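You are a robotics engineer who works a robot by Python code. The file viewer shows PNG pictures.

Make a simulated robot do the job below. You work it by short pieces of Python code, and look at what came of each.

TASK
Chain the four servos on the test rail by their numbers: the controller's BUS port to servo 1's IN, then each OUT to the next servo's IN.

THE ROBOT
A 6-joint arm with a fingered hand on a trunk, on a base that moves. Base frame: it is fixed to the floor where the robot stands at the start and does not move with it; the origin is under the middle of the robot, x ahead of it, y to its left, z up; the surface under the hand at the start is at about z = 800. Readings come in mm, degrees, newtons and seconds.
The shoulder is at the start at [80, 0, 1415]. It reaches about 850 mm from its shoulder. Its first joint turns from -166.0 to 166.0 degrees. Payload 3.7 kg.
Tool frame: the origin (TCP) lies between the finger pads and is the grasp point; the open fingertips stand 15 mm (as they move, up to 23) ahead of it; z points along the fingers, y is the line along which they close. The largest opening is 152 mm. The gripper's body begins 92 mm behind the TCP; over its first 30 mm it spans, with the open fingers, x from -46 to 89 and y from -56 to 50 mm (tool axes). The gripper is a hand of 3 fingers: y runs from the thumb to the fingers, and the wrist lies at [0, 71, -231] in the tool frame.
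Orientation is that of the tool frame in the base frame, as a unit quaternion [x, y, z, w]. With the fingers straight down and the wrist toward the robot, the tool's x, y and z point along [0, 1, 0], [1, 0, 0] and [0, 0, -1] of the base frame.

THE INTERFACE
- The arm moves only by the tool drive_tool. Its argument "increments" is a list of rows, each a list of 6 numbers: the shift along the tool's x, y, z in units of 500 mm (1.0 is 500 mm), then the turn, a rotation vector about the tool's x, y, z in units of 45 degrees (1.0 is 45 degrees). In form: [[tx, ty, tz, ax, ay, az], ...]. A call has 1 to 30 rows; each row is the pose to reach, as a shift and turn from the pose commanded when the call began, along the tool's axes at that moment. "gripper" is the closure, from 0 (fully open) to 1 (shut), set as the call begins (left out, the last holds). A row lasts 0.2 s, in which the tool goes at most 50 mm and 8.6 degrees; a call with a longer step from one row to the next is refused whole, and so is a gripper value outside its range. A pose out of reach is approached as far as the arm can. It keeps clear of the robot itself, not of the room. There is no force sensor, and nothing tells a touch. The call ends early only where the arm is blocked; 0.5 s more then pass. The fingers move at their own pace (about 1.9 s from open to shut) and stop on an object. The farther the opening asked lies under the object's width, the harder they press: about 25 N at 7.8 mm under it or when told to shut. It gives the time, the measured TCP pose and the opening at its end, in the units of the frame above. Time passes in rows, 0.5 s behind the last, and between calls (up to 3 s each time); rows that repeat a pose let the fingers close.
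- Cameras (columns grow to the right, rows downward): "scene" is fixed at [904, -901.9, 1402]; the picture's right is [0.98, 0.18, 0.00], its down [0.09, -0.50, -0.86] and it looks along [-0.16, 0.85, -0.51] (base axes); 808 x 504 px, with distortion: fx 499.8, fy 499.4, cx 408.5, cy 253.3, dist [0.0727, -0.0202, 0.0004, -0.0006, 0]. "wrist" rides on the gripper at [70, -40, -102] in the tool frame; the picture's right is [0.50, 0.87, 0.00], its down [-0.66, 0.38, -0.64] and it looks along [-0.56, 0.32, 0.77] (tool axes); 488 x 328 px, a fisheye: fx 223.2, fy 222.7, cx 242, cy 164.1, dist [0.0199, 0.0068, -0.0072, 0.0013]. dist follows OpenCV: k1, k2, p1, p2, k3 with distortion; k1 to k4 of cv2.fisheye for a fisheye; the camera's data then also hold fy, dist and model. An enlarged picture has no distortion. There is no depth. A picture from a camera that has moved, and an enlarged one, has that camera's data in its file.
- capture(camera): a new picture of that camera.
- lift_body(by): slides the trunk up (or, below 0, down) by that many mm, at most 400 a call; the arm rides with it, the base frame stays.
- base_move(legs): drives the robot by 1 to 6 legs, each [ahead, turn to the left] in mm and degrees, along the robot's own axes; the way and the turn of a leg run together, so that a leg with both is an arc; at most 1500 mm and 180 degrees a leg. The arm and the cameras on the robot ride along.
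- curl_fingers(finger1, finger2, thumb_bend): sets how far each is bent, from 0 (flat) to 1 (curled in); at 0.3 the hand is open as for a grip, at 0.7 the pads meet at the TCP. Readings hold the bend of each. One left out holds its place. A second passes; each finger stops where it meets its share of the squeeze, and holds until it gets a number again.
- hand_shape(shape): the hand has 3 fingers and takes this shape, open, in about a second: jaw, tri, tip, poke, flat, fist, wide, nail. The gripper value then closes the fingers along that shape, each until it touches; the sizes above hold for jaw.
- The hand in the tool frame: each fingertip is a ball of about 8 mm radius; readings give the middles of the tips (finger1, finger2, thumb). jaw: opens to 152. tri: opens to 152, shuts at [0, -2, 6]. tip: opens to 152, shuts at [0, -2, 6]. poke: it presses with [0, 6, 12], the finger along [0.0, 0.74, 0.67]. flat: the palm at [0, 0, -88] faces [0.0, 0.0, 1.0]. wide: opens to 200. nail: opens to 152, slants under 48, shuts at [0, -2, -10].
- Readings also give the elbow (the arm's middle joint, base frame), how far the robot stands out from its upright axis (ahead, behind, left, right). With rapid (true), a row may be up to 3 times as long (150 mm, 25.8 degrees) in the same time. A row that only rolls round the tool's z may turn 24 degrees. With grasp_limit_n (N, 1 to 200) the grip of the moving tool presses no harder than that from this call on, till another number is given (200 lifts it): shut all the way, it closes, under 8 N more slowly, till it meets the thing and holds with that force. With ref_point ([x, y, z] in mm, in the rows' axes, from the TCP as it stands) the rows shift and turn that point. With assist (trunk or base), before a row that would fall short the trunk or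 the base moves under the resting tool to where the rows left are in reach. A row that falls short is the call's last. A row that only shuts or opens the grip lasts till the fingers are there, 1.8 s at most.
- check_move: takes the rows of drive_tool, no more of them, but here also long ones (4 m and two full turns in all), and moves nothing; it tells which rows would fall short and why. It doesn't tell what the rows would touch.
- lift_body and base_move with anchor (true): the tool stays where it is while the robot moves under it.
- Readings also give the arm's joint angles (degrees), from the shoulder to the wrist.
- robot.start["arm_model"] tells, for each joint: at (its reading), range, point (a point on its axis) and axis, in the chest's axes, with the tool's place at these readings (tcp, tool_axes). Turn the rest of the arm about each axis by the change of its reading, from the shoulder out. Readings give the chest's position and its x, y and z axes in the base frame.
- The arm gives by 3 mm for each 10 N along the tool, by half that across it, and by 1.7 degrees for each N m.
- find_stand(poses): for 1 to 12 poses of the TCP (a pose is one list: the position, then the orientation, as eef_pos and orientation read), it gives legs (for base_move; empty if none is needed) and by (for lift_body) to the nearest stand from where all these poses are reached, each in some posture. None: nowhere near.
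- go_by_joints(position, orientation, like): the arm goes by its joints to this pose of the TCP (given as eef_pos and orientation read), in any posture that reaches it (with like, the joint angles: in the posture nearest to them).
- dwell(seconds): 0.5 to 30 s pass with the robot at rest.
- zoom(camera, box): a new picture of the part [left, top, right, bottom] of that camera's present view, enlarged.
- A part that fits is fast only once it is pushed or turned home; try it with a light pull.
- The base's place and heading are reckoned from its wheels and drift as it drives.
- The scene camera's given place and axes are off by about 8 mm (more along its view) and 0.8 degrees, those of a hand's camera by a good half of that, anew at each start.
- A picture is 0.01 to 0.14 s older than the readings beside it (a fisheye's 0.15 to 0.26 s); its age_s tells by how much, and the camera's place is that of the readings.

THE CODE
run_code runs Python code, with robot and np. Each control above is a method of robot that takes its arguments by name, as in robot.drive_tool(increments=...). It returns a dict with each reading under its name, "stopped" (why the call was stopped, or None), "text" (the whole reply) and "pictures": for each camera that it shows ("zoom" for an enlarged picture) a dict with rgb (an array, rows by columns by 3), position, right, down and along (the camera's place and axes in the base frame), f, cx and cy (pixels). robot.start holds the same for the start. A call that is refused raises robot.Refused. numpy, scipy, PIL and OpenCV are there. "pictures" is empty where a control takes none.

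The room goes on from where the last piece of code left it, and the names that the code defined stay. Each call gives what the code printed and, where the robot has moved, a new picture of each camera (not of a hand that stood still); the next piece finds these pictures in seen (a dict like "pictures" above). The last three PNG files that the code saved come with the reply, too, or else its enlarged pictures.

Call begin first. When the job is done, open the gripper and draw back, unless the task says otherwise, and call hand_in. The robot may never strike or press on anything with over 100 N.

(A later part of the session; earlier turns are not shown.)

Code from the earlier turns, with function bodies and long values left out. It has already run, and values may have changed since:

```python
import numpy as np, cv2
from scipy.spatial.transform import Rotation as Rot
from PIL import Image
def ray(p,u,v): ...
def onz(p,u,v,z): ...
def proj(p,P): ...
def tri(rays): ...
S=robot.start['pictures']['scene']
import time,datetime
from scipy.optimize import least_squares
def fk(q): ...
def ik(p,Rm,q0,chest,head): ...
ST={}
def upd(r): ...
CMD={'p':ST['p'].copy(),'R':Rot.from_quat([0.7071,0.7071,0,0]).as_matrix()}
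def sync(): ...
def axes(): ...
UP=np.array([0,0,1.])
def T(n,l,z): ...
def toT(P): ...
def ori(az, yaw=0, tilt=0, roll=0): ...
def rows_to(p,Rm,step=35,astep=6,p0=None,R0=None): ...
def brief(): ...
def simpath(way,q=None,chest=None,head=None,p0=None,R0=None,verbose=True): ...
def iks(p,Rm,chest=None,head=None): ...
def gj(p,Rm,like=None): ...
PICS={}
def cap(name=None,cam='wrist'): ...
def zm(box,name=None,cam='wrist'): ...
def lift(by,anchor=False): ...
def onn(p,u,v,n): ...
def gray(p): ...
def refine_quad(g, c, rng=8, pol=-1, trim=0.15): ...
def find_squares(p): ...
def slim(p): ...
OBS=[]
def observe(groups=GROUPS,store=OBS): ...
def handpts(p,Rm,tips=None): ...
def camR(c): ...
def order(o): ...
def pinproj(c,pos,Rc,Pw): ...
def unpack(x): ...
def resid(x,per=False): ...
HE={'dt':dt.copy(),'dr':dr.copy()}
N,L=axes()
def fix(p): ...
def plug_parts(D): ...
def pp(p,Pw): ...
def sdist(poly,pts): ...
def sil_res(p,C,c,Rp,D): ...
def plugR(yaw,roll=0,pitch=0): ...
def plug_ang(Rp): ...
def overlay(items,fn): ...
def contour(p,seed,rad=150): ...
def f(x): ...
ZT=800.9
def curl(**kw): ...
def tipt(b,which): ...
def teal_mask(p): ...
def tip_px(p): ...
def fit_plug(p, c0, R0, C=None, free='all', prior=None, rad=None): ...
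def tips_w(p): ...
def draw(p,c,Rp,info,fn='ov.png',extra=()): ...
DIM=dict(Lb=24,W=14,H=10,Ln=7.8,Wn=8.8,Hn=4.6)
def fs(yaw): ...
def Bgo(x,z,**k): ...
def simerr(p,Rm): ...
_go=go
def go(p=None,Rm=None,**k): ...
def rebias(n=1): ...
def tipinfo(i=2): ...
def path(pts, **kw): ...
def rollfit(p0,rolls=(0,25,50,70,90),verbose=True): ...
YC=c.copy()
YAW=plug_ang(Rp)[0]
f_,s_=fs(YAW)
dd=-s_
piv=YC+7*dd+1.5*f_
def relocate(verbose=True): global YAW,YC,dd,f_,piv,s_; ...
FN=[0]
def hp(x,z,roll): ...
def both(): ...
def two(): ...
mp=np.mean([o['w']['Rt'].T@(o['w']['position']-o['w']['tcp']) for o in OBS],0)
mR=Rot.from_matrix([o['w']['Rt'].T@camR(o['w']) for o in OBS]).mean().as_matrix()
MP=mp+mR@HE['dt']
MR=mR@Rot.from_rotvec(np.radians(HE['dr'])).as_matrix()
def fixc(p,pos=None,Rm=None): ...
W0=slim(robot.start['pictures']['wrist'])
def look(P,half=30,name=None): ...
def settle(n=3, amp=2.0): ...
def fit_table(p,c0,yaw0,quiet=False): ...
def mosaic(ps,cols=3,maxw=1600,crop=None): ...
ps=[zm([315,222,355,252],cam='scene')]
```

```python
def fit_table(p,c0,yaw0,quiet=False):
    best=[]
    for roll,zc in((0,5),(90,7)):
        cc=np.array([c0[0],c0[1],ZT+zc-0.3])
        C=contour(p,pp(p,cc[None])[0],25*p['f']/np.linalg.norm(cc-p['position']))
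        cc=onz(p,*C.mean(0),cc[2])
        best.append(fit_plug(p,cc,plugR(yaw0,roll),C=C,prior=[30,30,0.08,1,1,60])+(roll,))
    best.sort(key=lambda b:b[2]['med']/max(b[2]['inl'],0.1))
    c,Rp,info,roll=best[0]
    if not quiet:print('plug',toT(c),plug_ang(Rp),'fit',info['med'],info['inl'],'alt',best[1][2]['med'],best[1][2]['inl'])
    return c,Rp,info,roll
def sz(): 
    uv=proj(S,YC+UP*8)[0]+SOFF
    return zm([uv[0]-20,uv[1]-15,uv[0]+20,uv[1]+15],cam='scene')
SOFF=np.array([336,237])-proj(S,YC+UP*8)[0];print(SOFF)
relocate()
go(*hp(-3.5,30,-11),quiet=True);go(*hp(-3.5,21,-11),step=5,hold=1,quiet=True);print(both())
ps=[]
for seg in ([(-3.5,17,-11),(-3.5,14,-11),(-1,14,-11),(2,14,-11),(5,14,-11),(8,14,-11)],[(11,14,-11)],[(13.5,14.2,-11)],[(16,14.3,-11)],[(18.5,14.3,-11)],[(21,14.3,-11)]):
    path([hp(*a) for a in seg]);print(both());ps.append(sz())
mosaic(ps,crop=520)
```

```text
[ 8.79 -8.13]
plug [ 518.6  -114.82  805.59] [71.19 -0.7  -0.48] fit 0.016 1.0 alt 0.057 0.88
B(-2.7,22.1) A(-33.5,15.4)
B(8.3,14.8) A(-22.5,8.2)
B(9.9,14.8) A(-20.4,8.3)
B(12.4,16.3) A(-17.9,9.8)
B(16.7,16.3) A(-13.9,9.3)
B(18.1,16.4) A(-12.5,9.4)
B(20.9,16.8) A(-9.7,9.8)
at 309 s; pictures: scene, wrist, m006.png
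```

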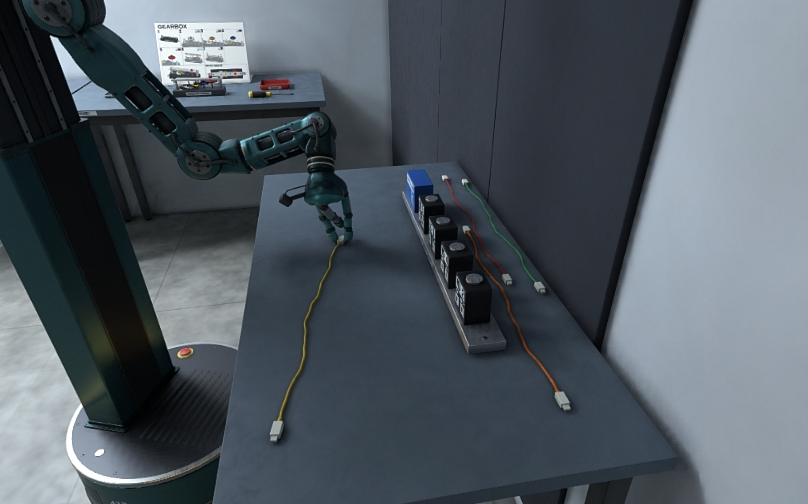

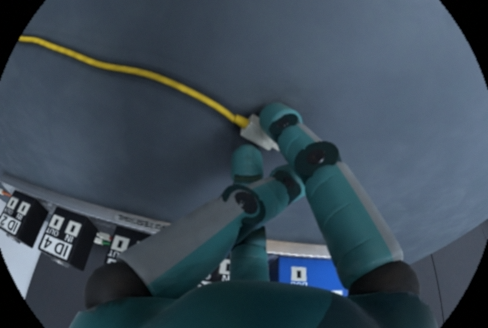

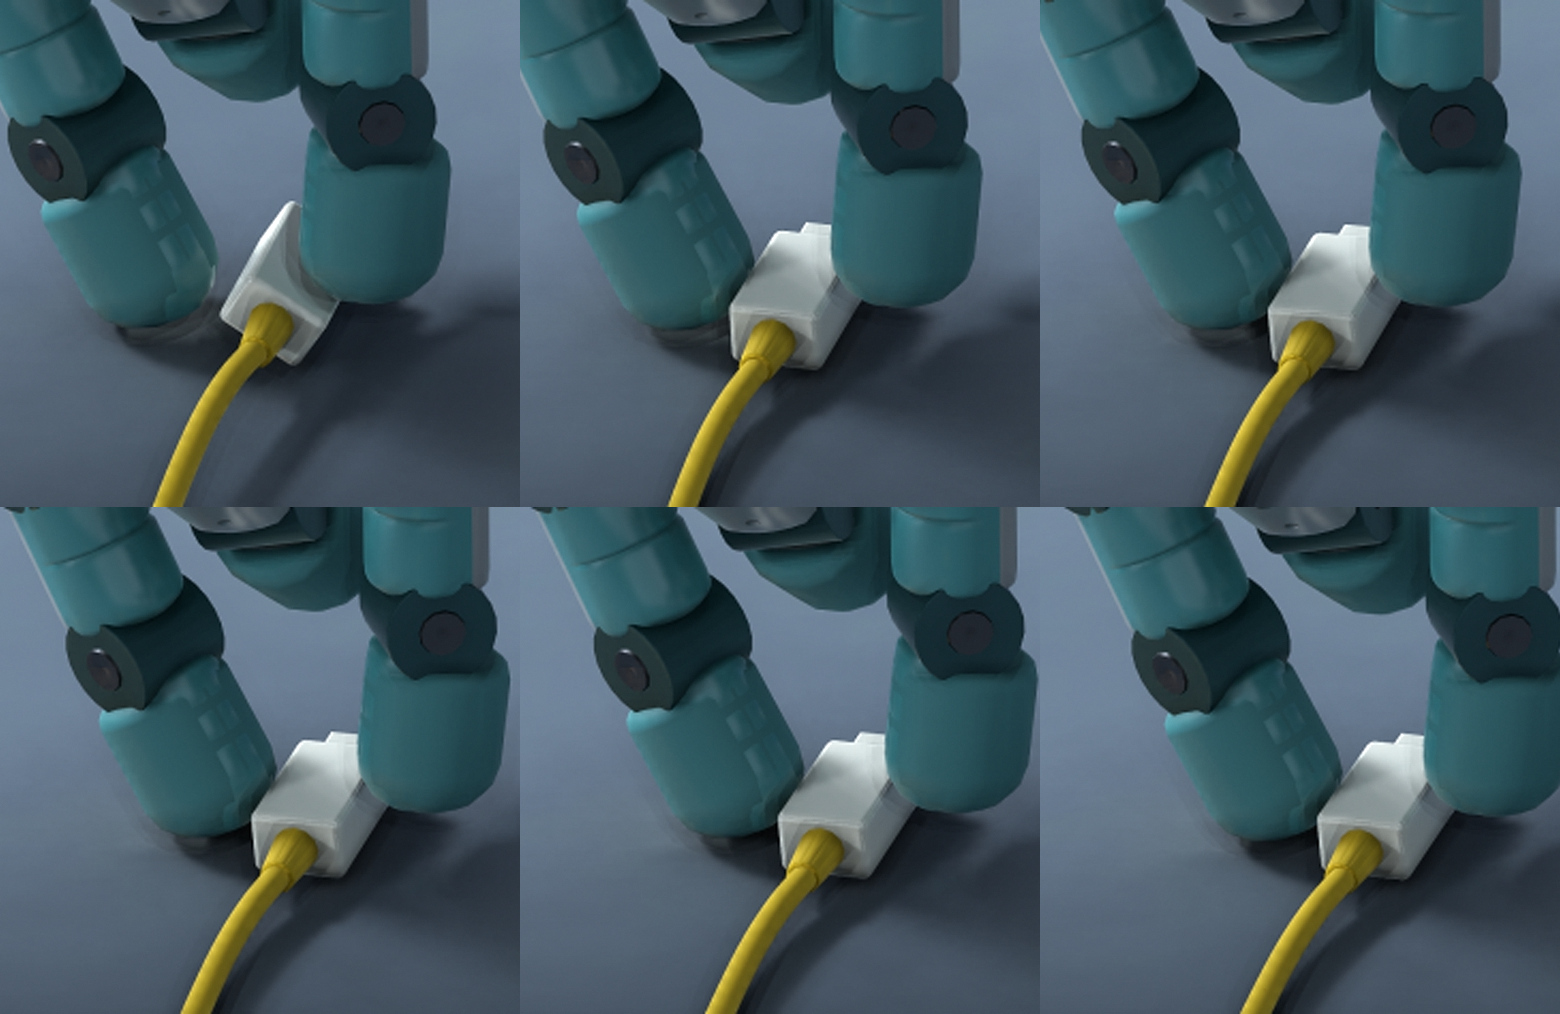

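```python
go(*hp(21,25,-11),step=3,quiet=True);go(*hp(21,60,-5),step=12,quiet=True)
YC=YC+dd*11
upd(robot.hand_shape(shape='jaw'));upd(robot.dwell(seconds=1));upd(robot.hand_shape(shape='nail'))
go(YC+UP*55,ori(180,YAW,0),gripper=0.72,hold=8)
relocate();go(YC+UP*30,ori(180,YAW,0),hold=2,quiet=True);relocate()
Rm=ori(180,YAW,0);G=YC-Rm@np.array([0,-4.6,0]);G[2]=ZT-0.8
go(G+UP*12,Rm,step=10,quiet=True);go(G,Rm,step=4,hold=1);print(ST['r']['fingertips'])
ps=[sz()]
r=go(G,Rm,hold=8,gripper=1.0,grasp_limit_n=10);print(r['fingertips']);ps.append(sz())
r=go(G+UP*16,Rm,step=6,hold=1);print(r['fingertips']);ps.append(sz());ps.append(zm([190,90,310,210]))
mosaic(ps,cols=2,crop=600)
```

```text
tcp(T) [ 527.95 -117.97  859.6 ] err [-1.06  0.39 -1.3 ] 0.30 deg q [ -12.2   19.6    0.    99.2   -5.8  -79.2 -171.7] open 41.9
plug [ 530.75 -116.96  805.61] [66.15 -1.08  0.09] fit 0.021 0.98 alt 0.071 0.76
plug [ 531.15 -117.39  805.6 ] [66.5  -0.31 -0.98] fit 0.022 0.94 alt 0.08 0.7
tcp(T) [ 526.32 -115.59  798.6 ] err [-0.61 -0.03 -1.5 ] 0.66 deg q [ -13.3   17.     0.    89.7  -10.2  -68.4 -164.1] open 41.9
[[25.8, 14.9, -10.8], [-25.1, 15.1, -10.5], [0.4, -29.9, -10.5]]
tcp(T) [ 526.36 -115.5   798.7 ] err [-0.57  0.06 -1.4 ] 0.66 deg q [ -13.3   16.9    0.    89.7  -10.2  -68.4 -164.1] open 18.2
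[[11.7, 7.1, -10.9], [-13.0, 8.0, -10.8], [-0.6, -18.5, -10.5]]
tcp(T) [ 526.25 -114.7   815.9 ] err [-0.68  0.86 -0.2 ] 0.65 deg q [ -13.5   17.4    0.    92.6  -10.1  -71.7 -164.6] open 17.3
[[13.4, 6.8, -9.2], [-11.9, 8.2, -10.9], [0.4, -18.4, -10.7]]
at 327 s; pictures: scene, wrist, m007.png
```

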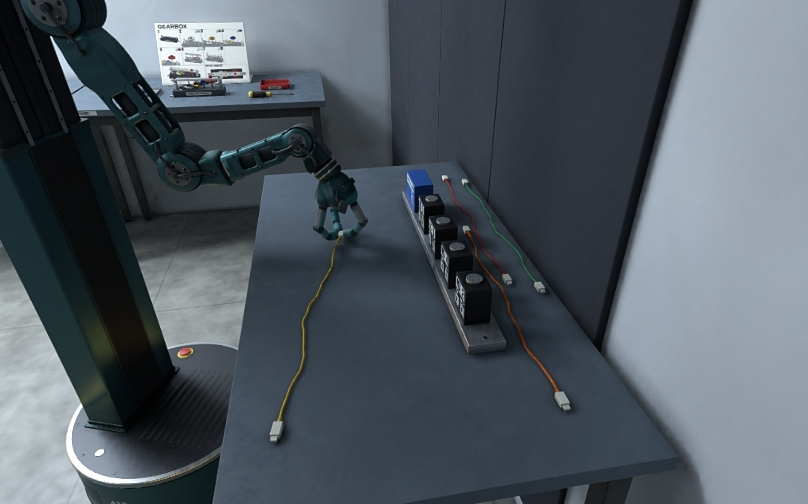

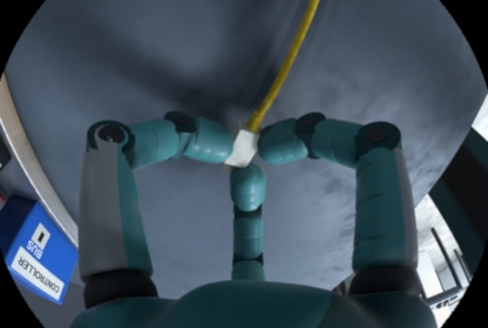

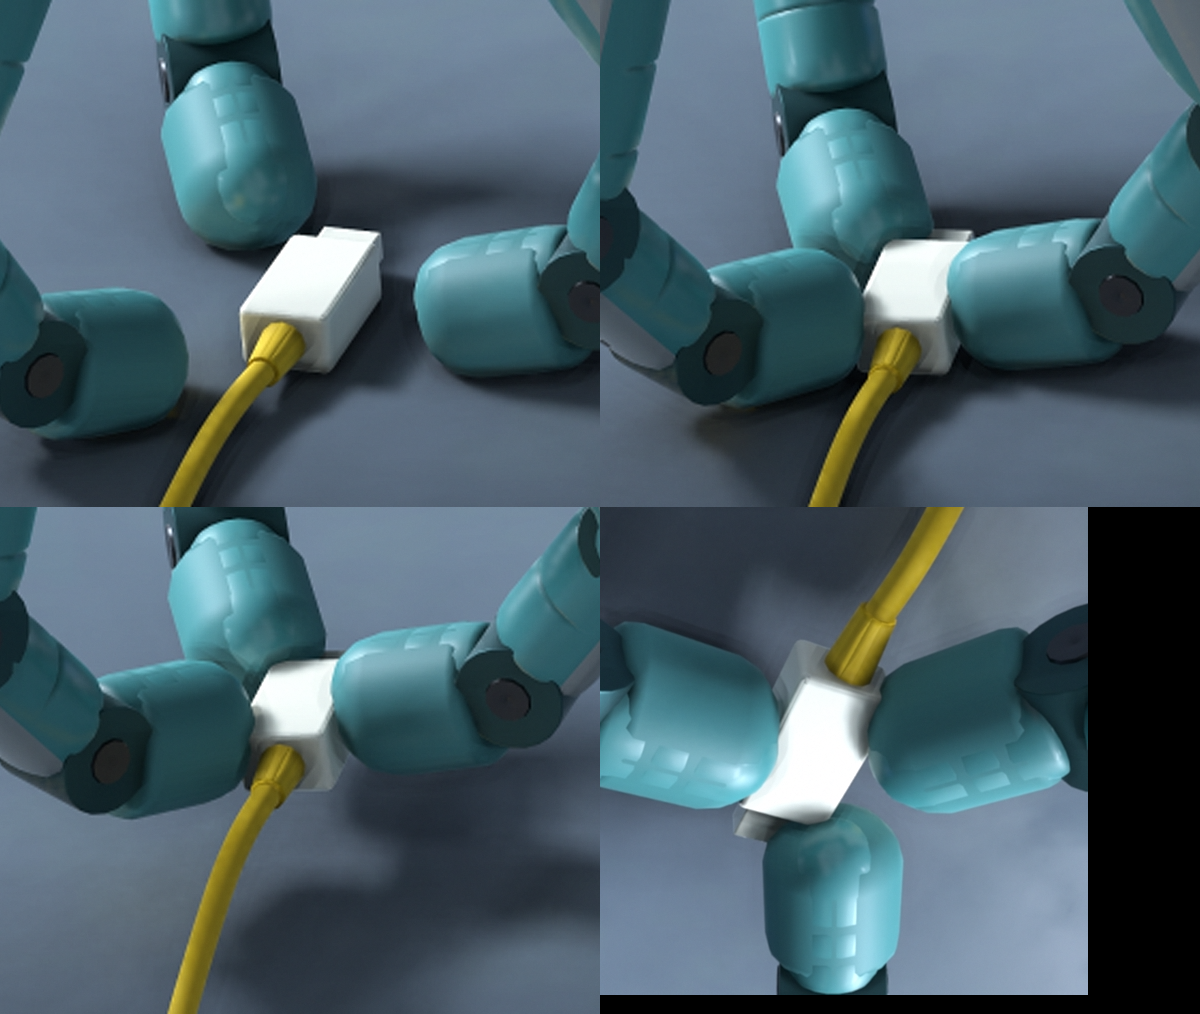

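```python
YC=T(535,-125,ZT+5);YAW=55
Rm=ori(180,YAW,0);G=YC-Rm@np.array([0,-4.6,0]);G[2]=ZT+0.5
go(G+UP*15,Rm,step=8,astep=4,quiet=True);go(G,Rm,step=4,hold=1,quiet=True)
go(G,Rm,hold=5,gripper=0.72,quiet=True);go(G+UP*55,Rm,step=12,hold=1,quiet=True)
settle(3);relocate()
upd(robot.hand_shape(shape='jaw'));upd(robot.dwell(seconds=1.5));curl(finger1=0.05,finger2=0.05)
tb=np.array([0,-84,6.2]);Rm=ori(270,YAW-90,12)
print(handpts(piv+UP*15-Rm@tb,Rm)[:,2]-ZT)
simpath([(piv+UP*60-Rm@tb,Rm),(piv+UP*15-Rm@tb,Rm)])
```

```text
bias [ 0.16  0.27 -0.47] [0.2  0.3  0.22]
plug [ 534.47 -125.96  804.05] [65.31 -0.22 -0.44] fit 0.015 0.97 alt 0.081 0.71
tips [[93.8, 53.6, -8.7], [-94.7, 55.3, -8.8], [0.0, -83.7, 5.8]] [0.09, 0.08, 0.15]
[  0.97   0.71  15.33 111.69  93.59]
  sim [465.01 -94.02 849.5 ] q [ -18.91    0.83    0.    118.04  -18.09  -69.9  -159.8 ] worst 0.0 jump 12
  sim [465.01 -94.02 804.5 ] q [ -18.91   -1.31    0.    110.28  -19.57  -60.53 -156.28] worst 0.0 jump 5
at 338 s; pictures: scene, wrist, 547_zoom.png
```

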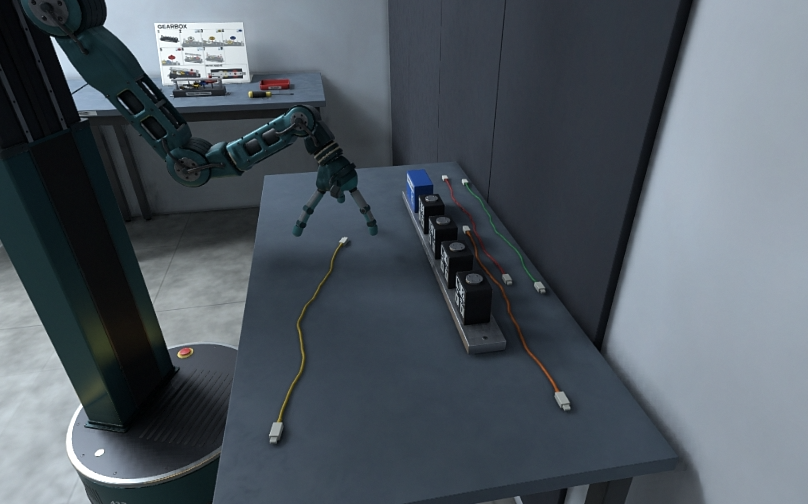

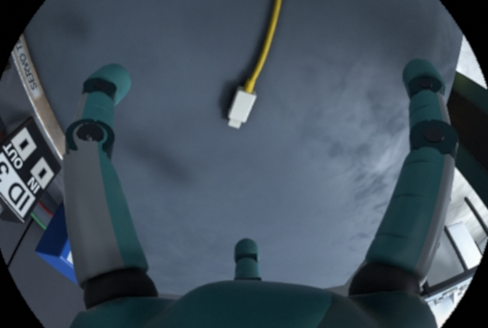

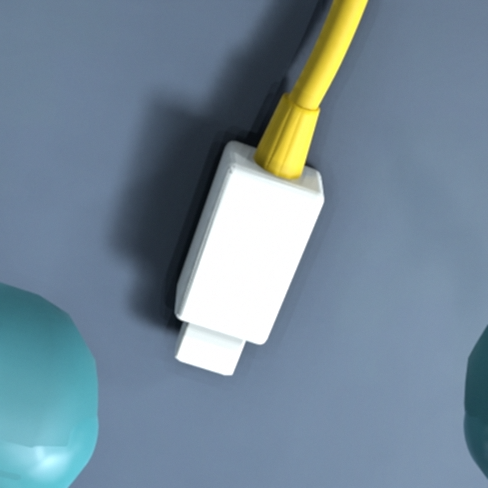

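```python
def fit_plug(p,c0,R0,C=None,free='all',prior=None,rad=None):
    if C is None:
        C=contour(p,pp(p,c0[None])[0],rad or 22*p['f']/np.linalg.norm(c0-p['position']))
    mmpx=np.linalg.norm(c0-p['position'])/p['f']
    def mk(x): return c0+x[:3],Rot.from_rotvec(np.radians(x[3:])).as_matrix()@R0
    w=np.array(prior if prior is not None else ([30,30,0.3,1,1,60] if free=='table' else [10,10,10,20,20,20]),float)
    def f(x,sc):
        c,Rp=mk(x);r=sil_res(p,C,c,Rp,DIM)*mmpx/0.15
        return np.r_[np.sign(r)*sc*np.sqrt(np.log1p((r/sc)**2)),x/w*3]
    x=np.zeros(6)
    for sc in (20,4,1):x=least_squares(f,x,args=(sc,)).x
    c,Rp=mk(x);e=np.abs(sil_res(p,C,c,Rp,DIM))*mmpx
    return c,Rp,dict(med=round(float(np.median(e)),3),inl=round(float((e<0.3).mean()),2),n=len(C),C=C)
curl(finger1=0,finger2=0,thumb_bend=0);curl(thumb_bend=0)
tb=np.array(ST['r']['fingertips'][2]);tb[0]=0;Rm=ori(270,YAW-90,-12)
print(handpts(piv+UP*15-Rm@tb,Rm)[:,2]-ZT)
Bgo(0,60,hold=1);Bgo(14,28,step=12,hold=1);relocate();Bgo(-4,24,step=8,hold=1);print(tipinfo())
mosaic([sz(),zm([30,0,170,140])])
```

```text
tips [[96.8, 56.5, -10.6], [-97.7, 57.1, -11.9], [-0.2, -113.8, -13.8]] [0.06, 0.04, 0.01]
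tips [[96.8, 56.5, -10.6], [-97.7, 57.1, -11.9], [0.1, -115.3, -15.2]] [0.06, 0.04, 0.01]
[ 46.22  47.62  15.   115.56 114.09]
plug [ 534.65 -126.67  805.56] [65.03 -1.77 -1.21] fit 0.124 0.92 alt 1.217 0.2
tip x -5.2 z 24.6 rot err [-0.06 -0.13 -0.28]
at 344 s; pictures: scene, wrist, m008.png
```

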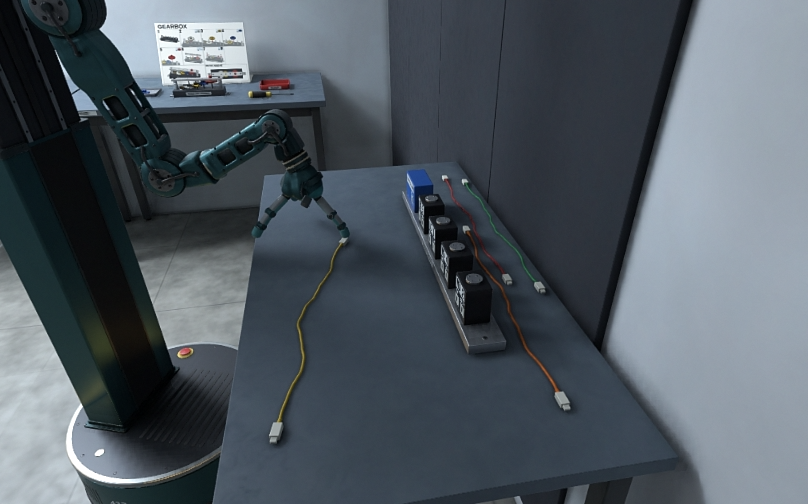

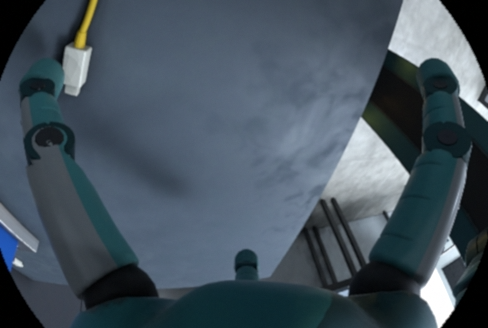

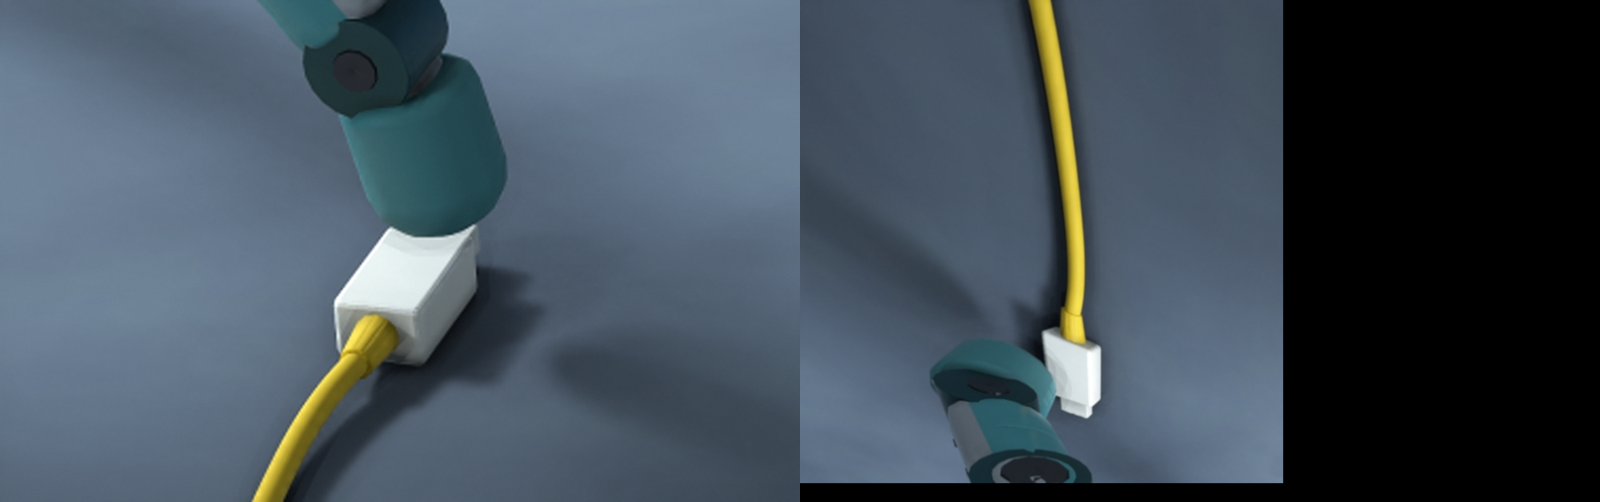

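```python
Bgo(-1,22,step=3,hold=1)
ps=[]
for seg in ([(-1,18),(-1,15.5)],[(2,16),(4,16)],[(7,16)],[(10,15.7)],[(13,15)],[(16,14)]):
    path([(piv+dd*x+UP*z-Rm@tb,Rm) for x,z in seg]);ps.append(sz());print(tipinfo(),ST['r']['fingertips'][2])
mosaic(ps,crop=480,maxw=1300)
```

```text
tip x -2.3 z 16.3 rot err [-0.16 -0.17 -0.27] [0.1, -115.3, -15.2]
tip x 3.9 z 16.1 rot err [-0.16 -0.17 -0.27] [0.1, -115.3, -15.2]
tip x 8.2 z 16.4 rot err [-0.06 -0.13 -0.28] [0.1, -115.3, -15.2]
tip x 9.4 z 14.7 rot err [-0.06 -0.13 -0.28] [0.2, -114.5, -13.8]
tip x 12.7 z 15.4 rot err [-0.1  -0.03 -0.27] [0.3, -116.0, -15.0]
tip x 16.8 z 13.9 rot err [-0.1  -0.03 -0.27] [0.3, -116.0, -15.0]
at 349 s; pictures: scene, wrist, m009.png
```

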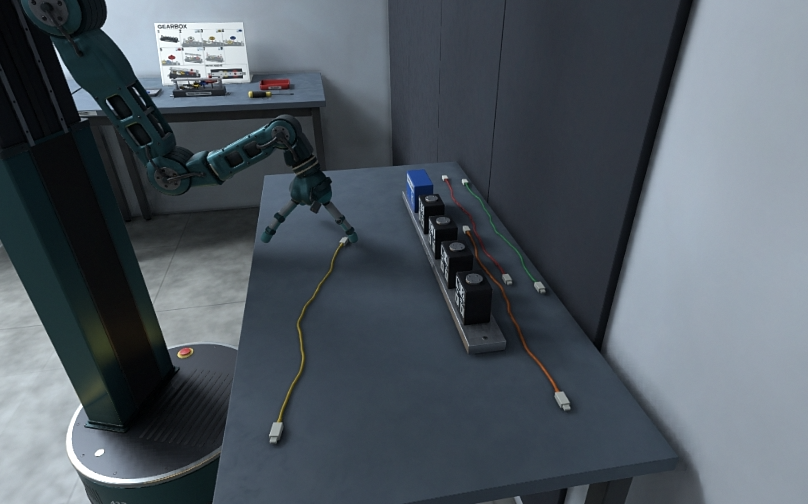

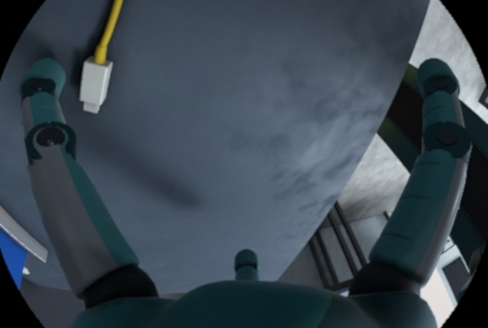

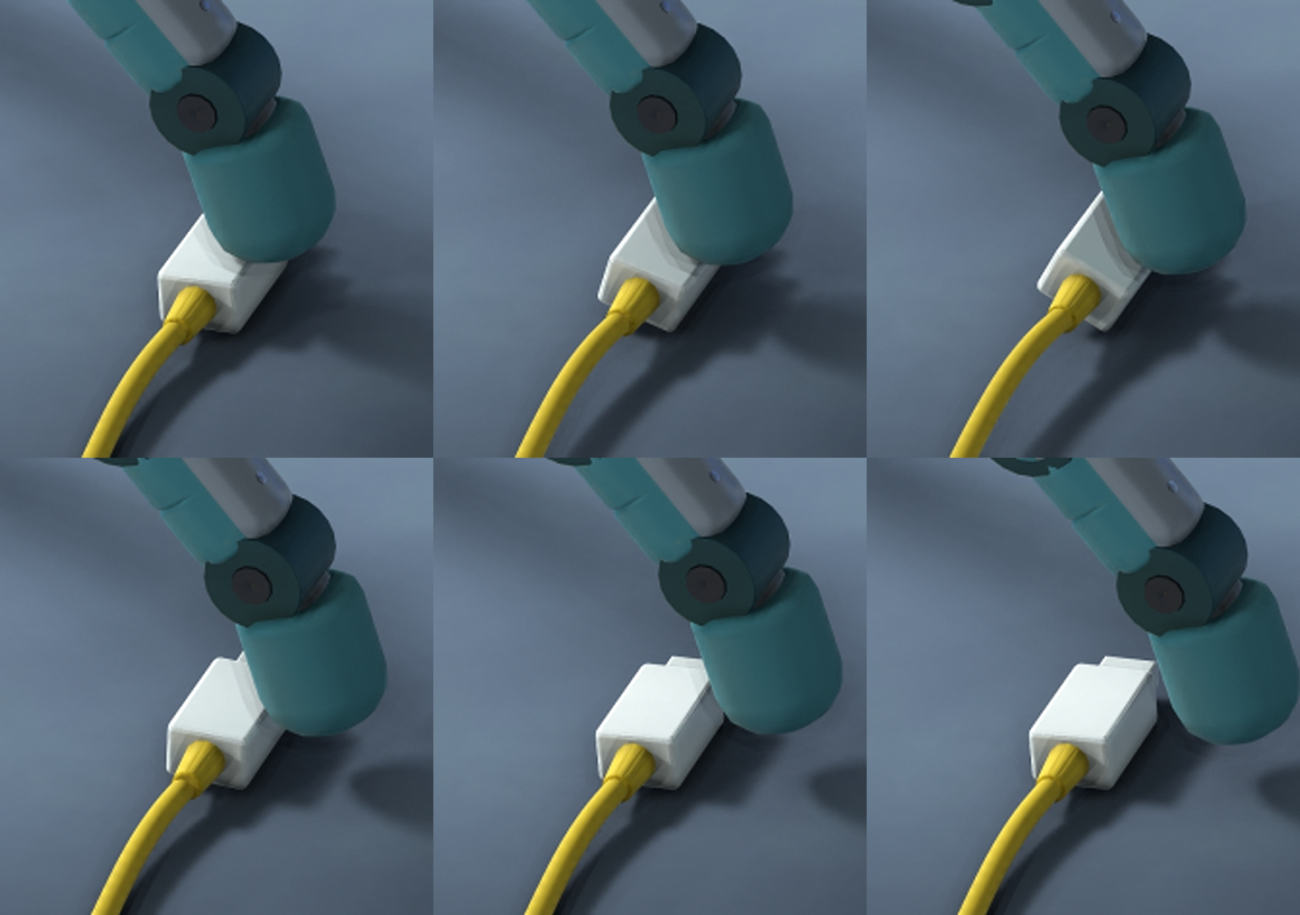

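```python
Bgo(16,24,step=4,hold=1);relocate();Bgo(-3,22,step=6,hold=1)
ps=[]
for seg in ([(-3,17),(-3,13),(-3,11.5)],[(0,11.7),(2,11.7)],[(4,11.7)],[(6,11.7)],[(8,11.7)],[(10,11.5)],[(12,11)],[(14,10.5)]):
    path([(piv+dd*x+UP*z-Rm@tb,Rm) for x,z in seg]);ps.append(sz());print(tipinfo(),ST['r']['fingertips'][2])
mosaic(ps,cols=4,crop=440,maxw=1500)
```

```text
plug [ 536.09 -125.44  805.62] [67.03  0.4   0.56] fit 0.066 0.97 alt 1.462 0.23
tip x -2.3 z 15.1 rot err [-0.34 -0.98 -0.37] [0.4, -114.7, -15.0]
tip x 4.3 z 15.6 rot err [-0.41 -1.13 -0.37] [-0.1, -116.0, -14.8]
tip x 4.1 z 15.1 rot err [-0.34 -0.98 -0.37] [-0.3, -114.8, -14.8]
tip x 5.4 z 13.9 rot err [-0.4  -0.87 -0.52] [-0.3, -114.8, -14.8]
tip x 9.2 z 12.1 rot err [-0.34 -0.72 -0.52] [0.2, -115.4, -13.6]
tip x 10.9 z 11.2 rot err [-0.3  -0.47 -0.35] [0.2, -115.4, -13.6]
tip x 10.0 z 8.6 rot err [-0.01 -0.24 -0.29] [-0.2, -113.8, -12.7]
tip x 14.4 z 10.2 rot err [-0.06 -0.13 -0.28] [-0.2, -114.9, -14.5]
at 358 s; pictures: scene, wrist, m010.png
```

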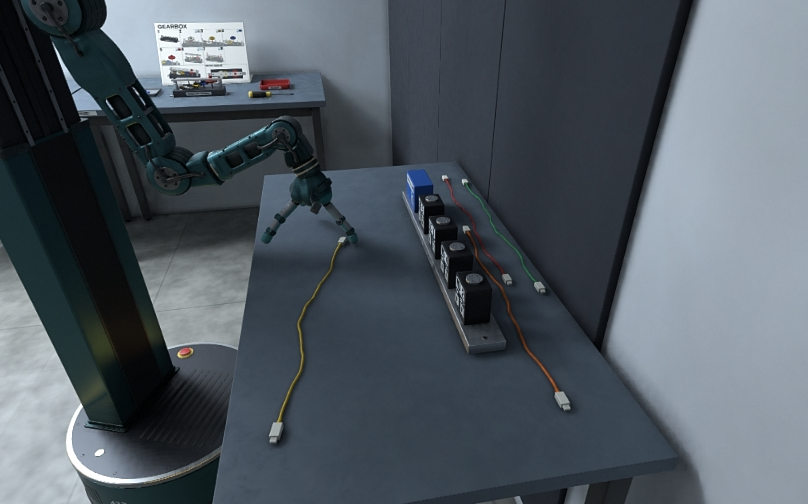

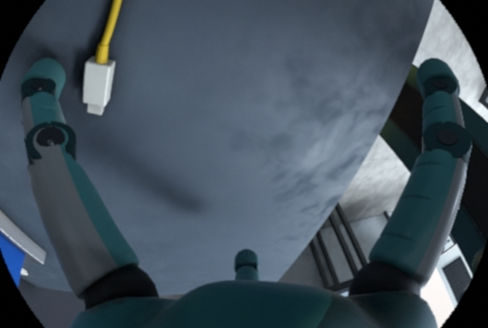

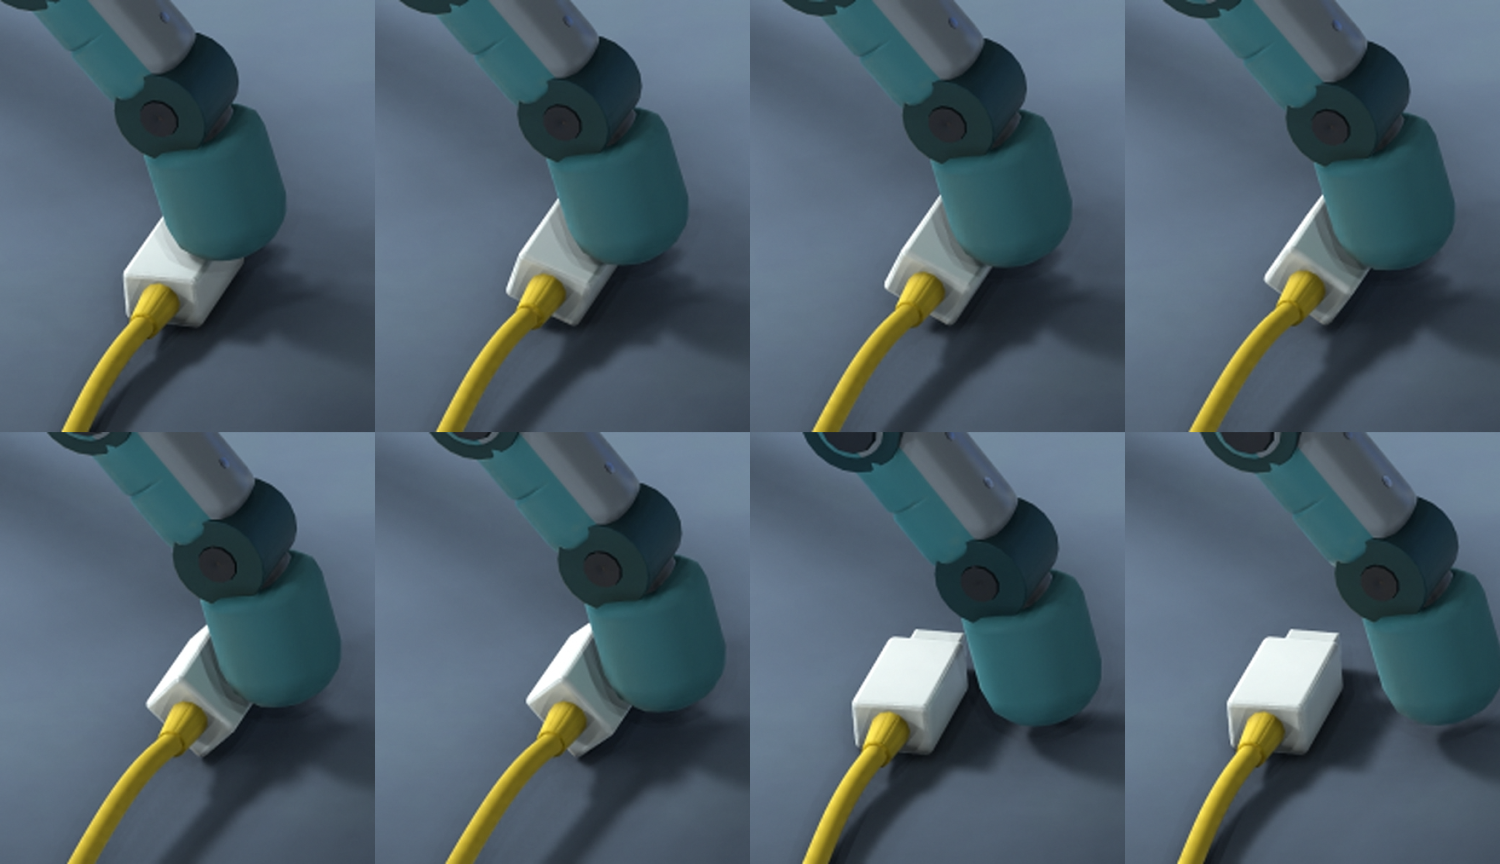

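```python
Bgo(14,30,step=6,hold=1);relocate();Bgo(14,70,step=15)
upd(robot.hand_shape(shape='flat'));upd(robot.dwell(seconds=2));print(ST['r']['fingertips'])
go(*hp(20,70,-9),quiet=True)
def survey():
    go(hp(22,42,-9)[0]+f_*25,hp(22,42,-9)[1],quiet=True,hold=1,step=20);return relocate()
survey()
go(*hp(-4.5,30,-9),quiet=True);go(*hp(-4.5,21,-9),step=5,hold=1,quiet=True);print(both())
ps=[sz()]
for seg in ([(-4.5,17,-9),(-4.5,12.7,-9),(-1,12.7,-9),(2,12.7,-9),(5,12.7,-9)],[(7.5,12.7,-9)],[(9.5,12.5,-8)],[(11.5,12,-5.5)],[(13.5,11.5,-2)],[(15.5,10.7,2)],[(17.5,10,4)]):
    path([hp(*a) for a in seg]);print(both());ps.append(sz())
mosaic(ps,cols=4,crop=500,maxw=1600)
```

```text
plug [ 531.08 -123.01  805.63] [70.39  0.85  0.94] fit 0.067 1.0 alt 0.426 0.46
[[16.0, 9.7, 15.0], [-16.0, 8.9, 14.7], [-0.1, 35.6, -11.5]]
plug [ 532.38 -124.14  805.62] [70.24  0.38  0.17] fit 0.043 1.0 alt 0.21 0.5
B(-4.4,21.5) A(-36.0,16.3)
B(5.1,14.6) A(-26.5,9.2)
B(6.9,14.2) A(-24.6,8.9)
B(9.2,11.7) A(-21.4,9.0)
B(12.5,10.7) A(-17.8,8.1)
B(14.8,11.3) A(-16.1,10.0)
B(15.3,11.6) A(-16.2,13.4)
B(18.6,10.2) A(-12.8,13.1)
at 374 s; pictures: scene, wrist, m011.png
```

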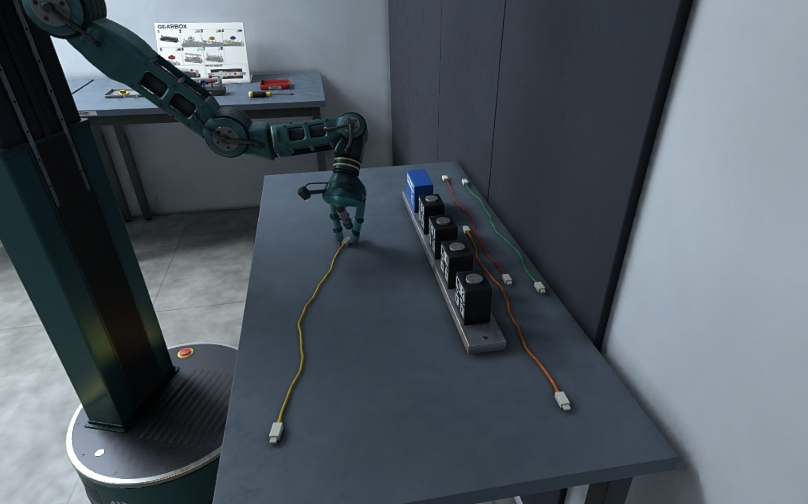

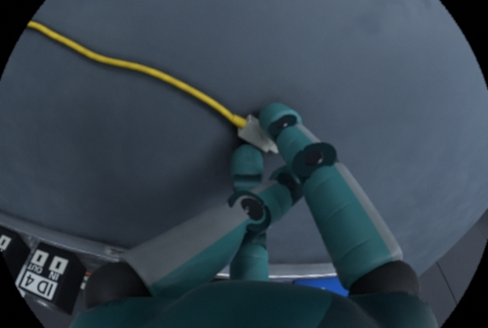

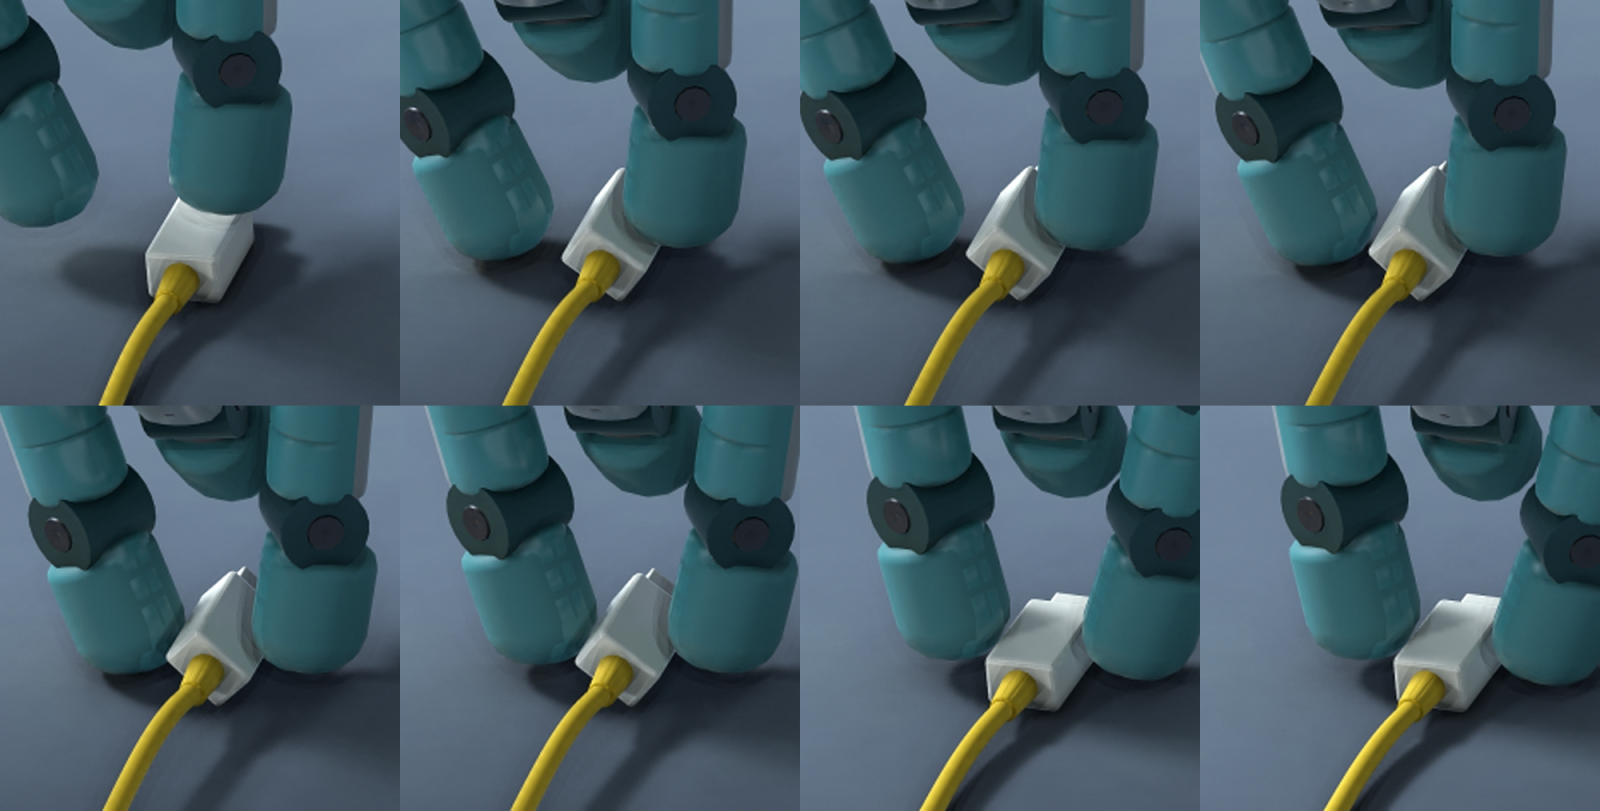

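```python
go(*hp(17.5,25,0),step=3,quiet=True);go(*hp(17.5,60,-5),step=12,quiet=True)
YC=YC+dd*8
def nail_pick(limit=12,az=180,show=True):
    upd(robot.hand_shape(shape='nail'))
    Rm=ori(az,YAW,0)
    go(YC+UP*55,Rm,gripper=0.72,hold=8,quiet=True)
    relocate();go(YC+UP*30,ori(az,YAW,0),hold=2,quiet=True);relocate()
    Rm=ori(az,YAW,0);G=YC-Rm@np.array([0,-4.6,0]);G[2]=ZT-1.0
    go(G+UP*12,Rm,step=10,quiet=True);go(G,Rm,step=4,hold=1,quiet=True)
    r=go(G,Rm,hold=8,gripper=1.0,grasp_limit_n=limit,quiet=True)
    r=go(G+UP*20,Rm,step=6,hold=1,quiet=True);print(r['fingertips'],r['opening'])
    return G,Rm
upd(robot.hand_shape(shape='jaw'));upd(robot.dwell(seconds=1))
G,Rm=nail_pick(15)
f_,s_=fs(YAW)
for sg in(-1,1):
    simpath([(G+UP*110,Rm)]+[(G+UP*110,Rot.from_rotvec(f_*np.radians(a*sg)).as_matrix()@Rm) for a in(45,90)])
mosaic([zm([190,90,310,210])])
```

```text
plug [ 540.48 -126.66  805.61] [63.68 -0.65  0.23] fit 0.047 0.97 alt 0.948 0.26
plug [ 542.07 -126.86  805.61] [63.69 -0.72  0.06] fit 0.044 0.95 alt 0.966 0.21
[[11.0, 7.6, -11.2], [-13.0, 6.5, -11.3], [-0.5, -19.1, -10.4]] 16.7
  sim [ 537.95 -124.82  909.9 ] q [ -12.74   25.02    0.    102.    -10.94  -88.34 -166.34] worst 0.0 jump 6
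  sim [ 537.95 -124.82  909.9 ] q [ -21.59   -3.12    0.    113.96  -47.53  -36.35 -136.2 ] worst 0.0 jump 13
  sim [ 537.95 -124.82  909.9 ] q [ -23.3    -1.74    0.     71.37 -156.95  -65.66  -28.61] worst 0.0 jump 28
  sim [ 537.95 -124.82  909.9 ] q [ -12.74   25.02    0.    102.    -10.94  -88.34 -166.34] worst 0.0 jump 6
  sim [ 537.95 -124.82  909.9 ] q [  -7.41   66.82    0.     13.51    1.02  -84.54 -168.22] worst 3.2 jump 34
  sim [ 537.95 -124.82  909.9 ] q [  -4.18   63.99    0.     13.51    8.47 -102.08 -167.11] worst 118.9 jump 3
at 392 s; pictures: scene, wrist, m012.png
```

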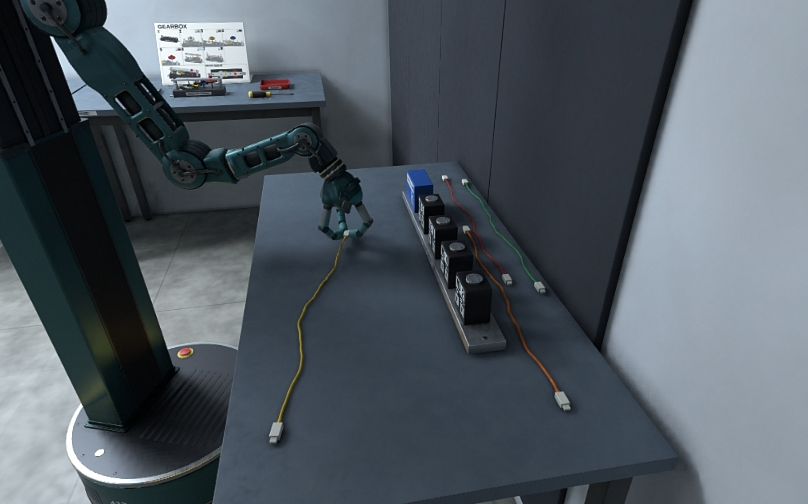

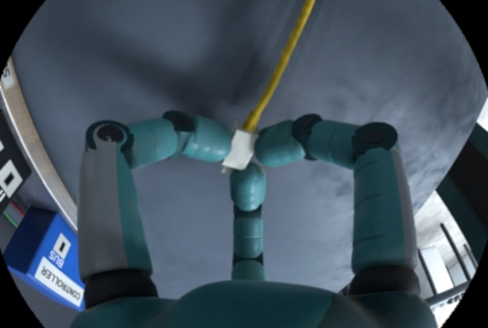

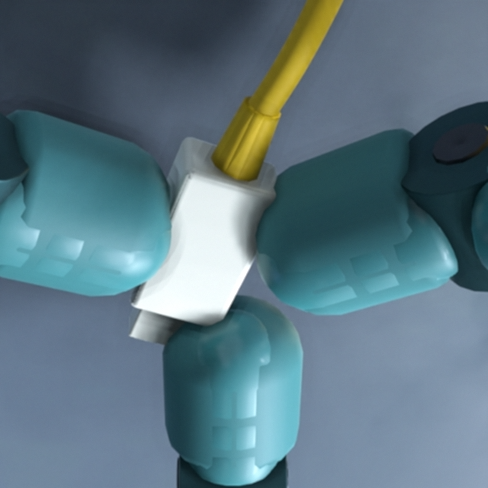

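```python
P1=G+UP*180+N*30
go(P1,Rm,step=15,hold=2)
def sv(): return [zm([230,150,430,470],cam='scene'),zm([255,380,335,450],cam='scene')]
a=sv()
for ang in (40,80):
    go(P1,Rot.from_rotvec(f_*np.radians(-ang)).as_matrix()@Rm,astep=4,hold=2)
b=sv()
mosaic([a[0],b[0],a[1],b[1]],cols=4,crop=400)
```

```text
tcp(T) [ 568.63 -124.28  980.3 ] err [0.69 0.54 0.4 ] 0.29 deg q [ -13.5   35.7    0.    99.7  -11.5  -96.8 -167.3] open 16.7
tcp(T) [ 569.93 -124.26  978.8 ] err [ 1.99  0.56 -1.1 ] 0.26 deg q [ -21.     9.     0.   120.   -31.5  -54.5 -155.7] open 16.9
tcp(T) [ 569.9  -123.81  979.  ] err [ 1.95  1.01 -0.9 ] 0.64 deg q [ -24.6   -3.     0.    97.8 -135.7  -37.7  -53.6] open 16.8
at 402 s; pictures: scene, wrist, m013.png
```

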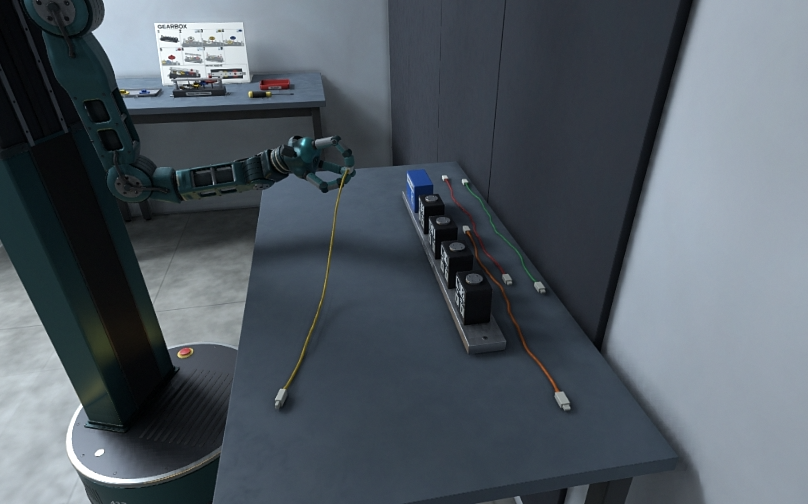

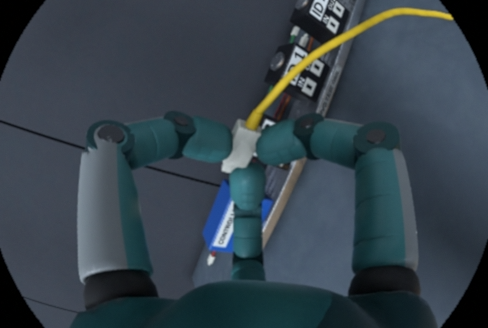

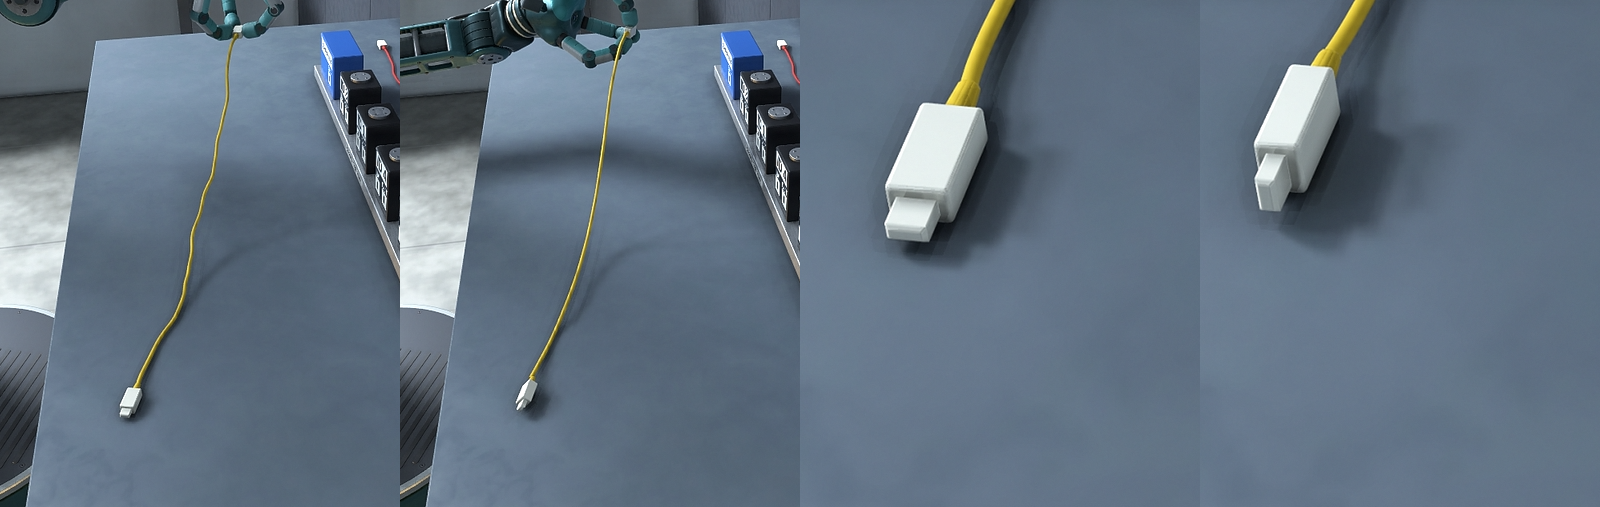

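```python
def rolled(a): return Rot.from_rotvec(f_*np.radians(-a)).as_matrix()@Rm
ps=[]
for ang in (70,60,50,40,30,20,30,40,50,60,70,80):
    go(P1,rolled(ang),astep=4,hold=2,quiet=True);ps.append(zm([262,380,302,415],cam='scene'))
mosaic(ps,cols=6,crop=500,maxw=1500)
```

```text
at 420 s; pictures: scene, wrist, m014.png
```

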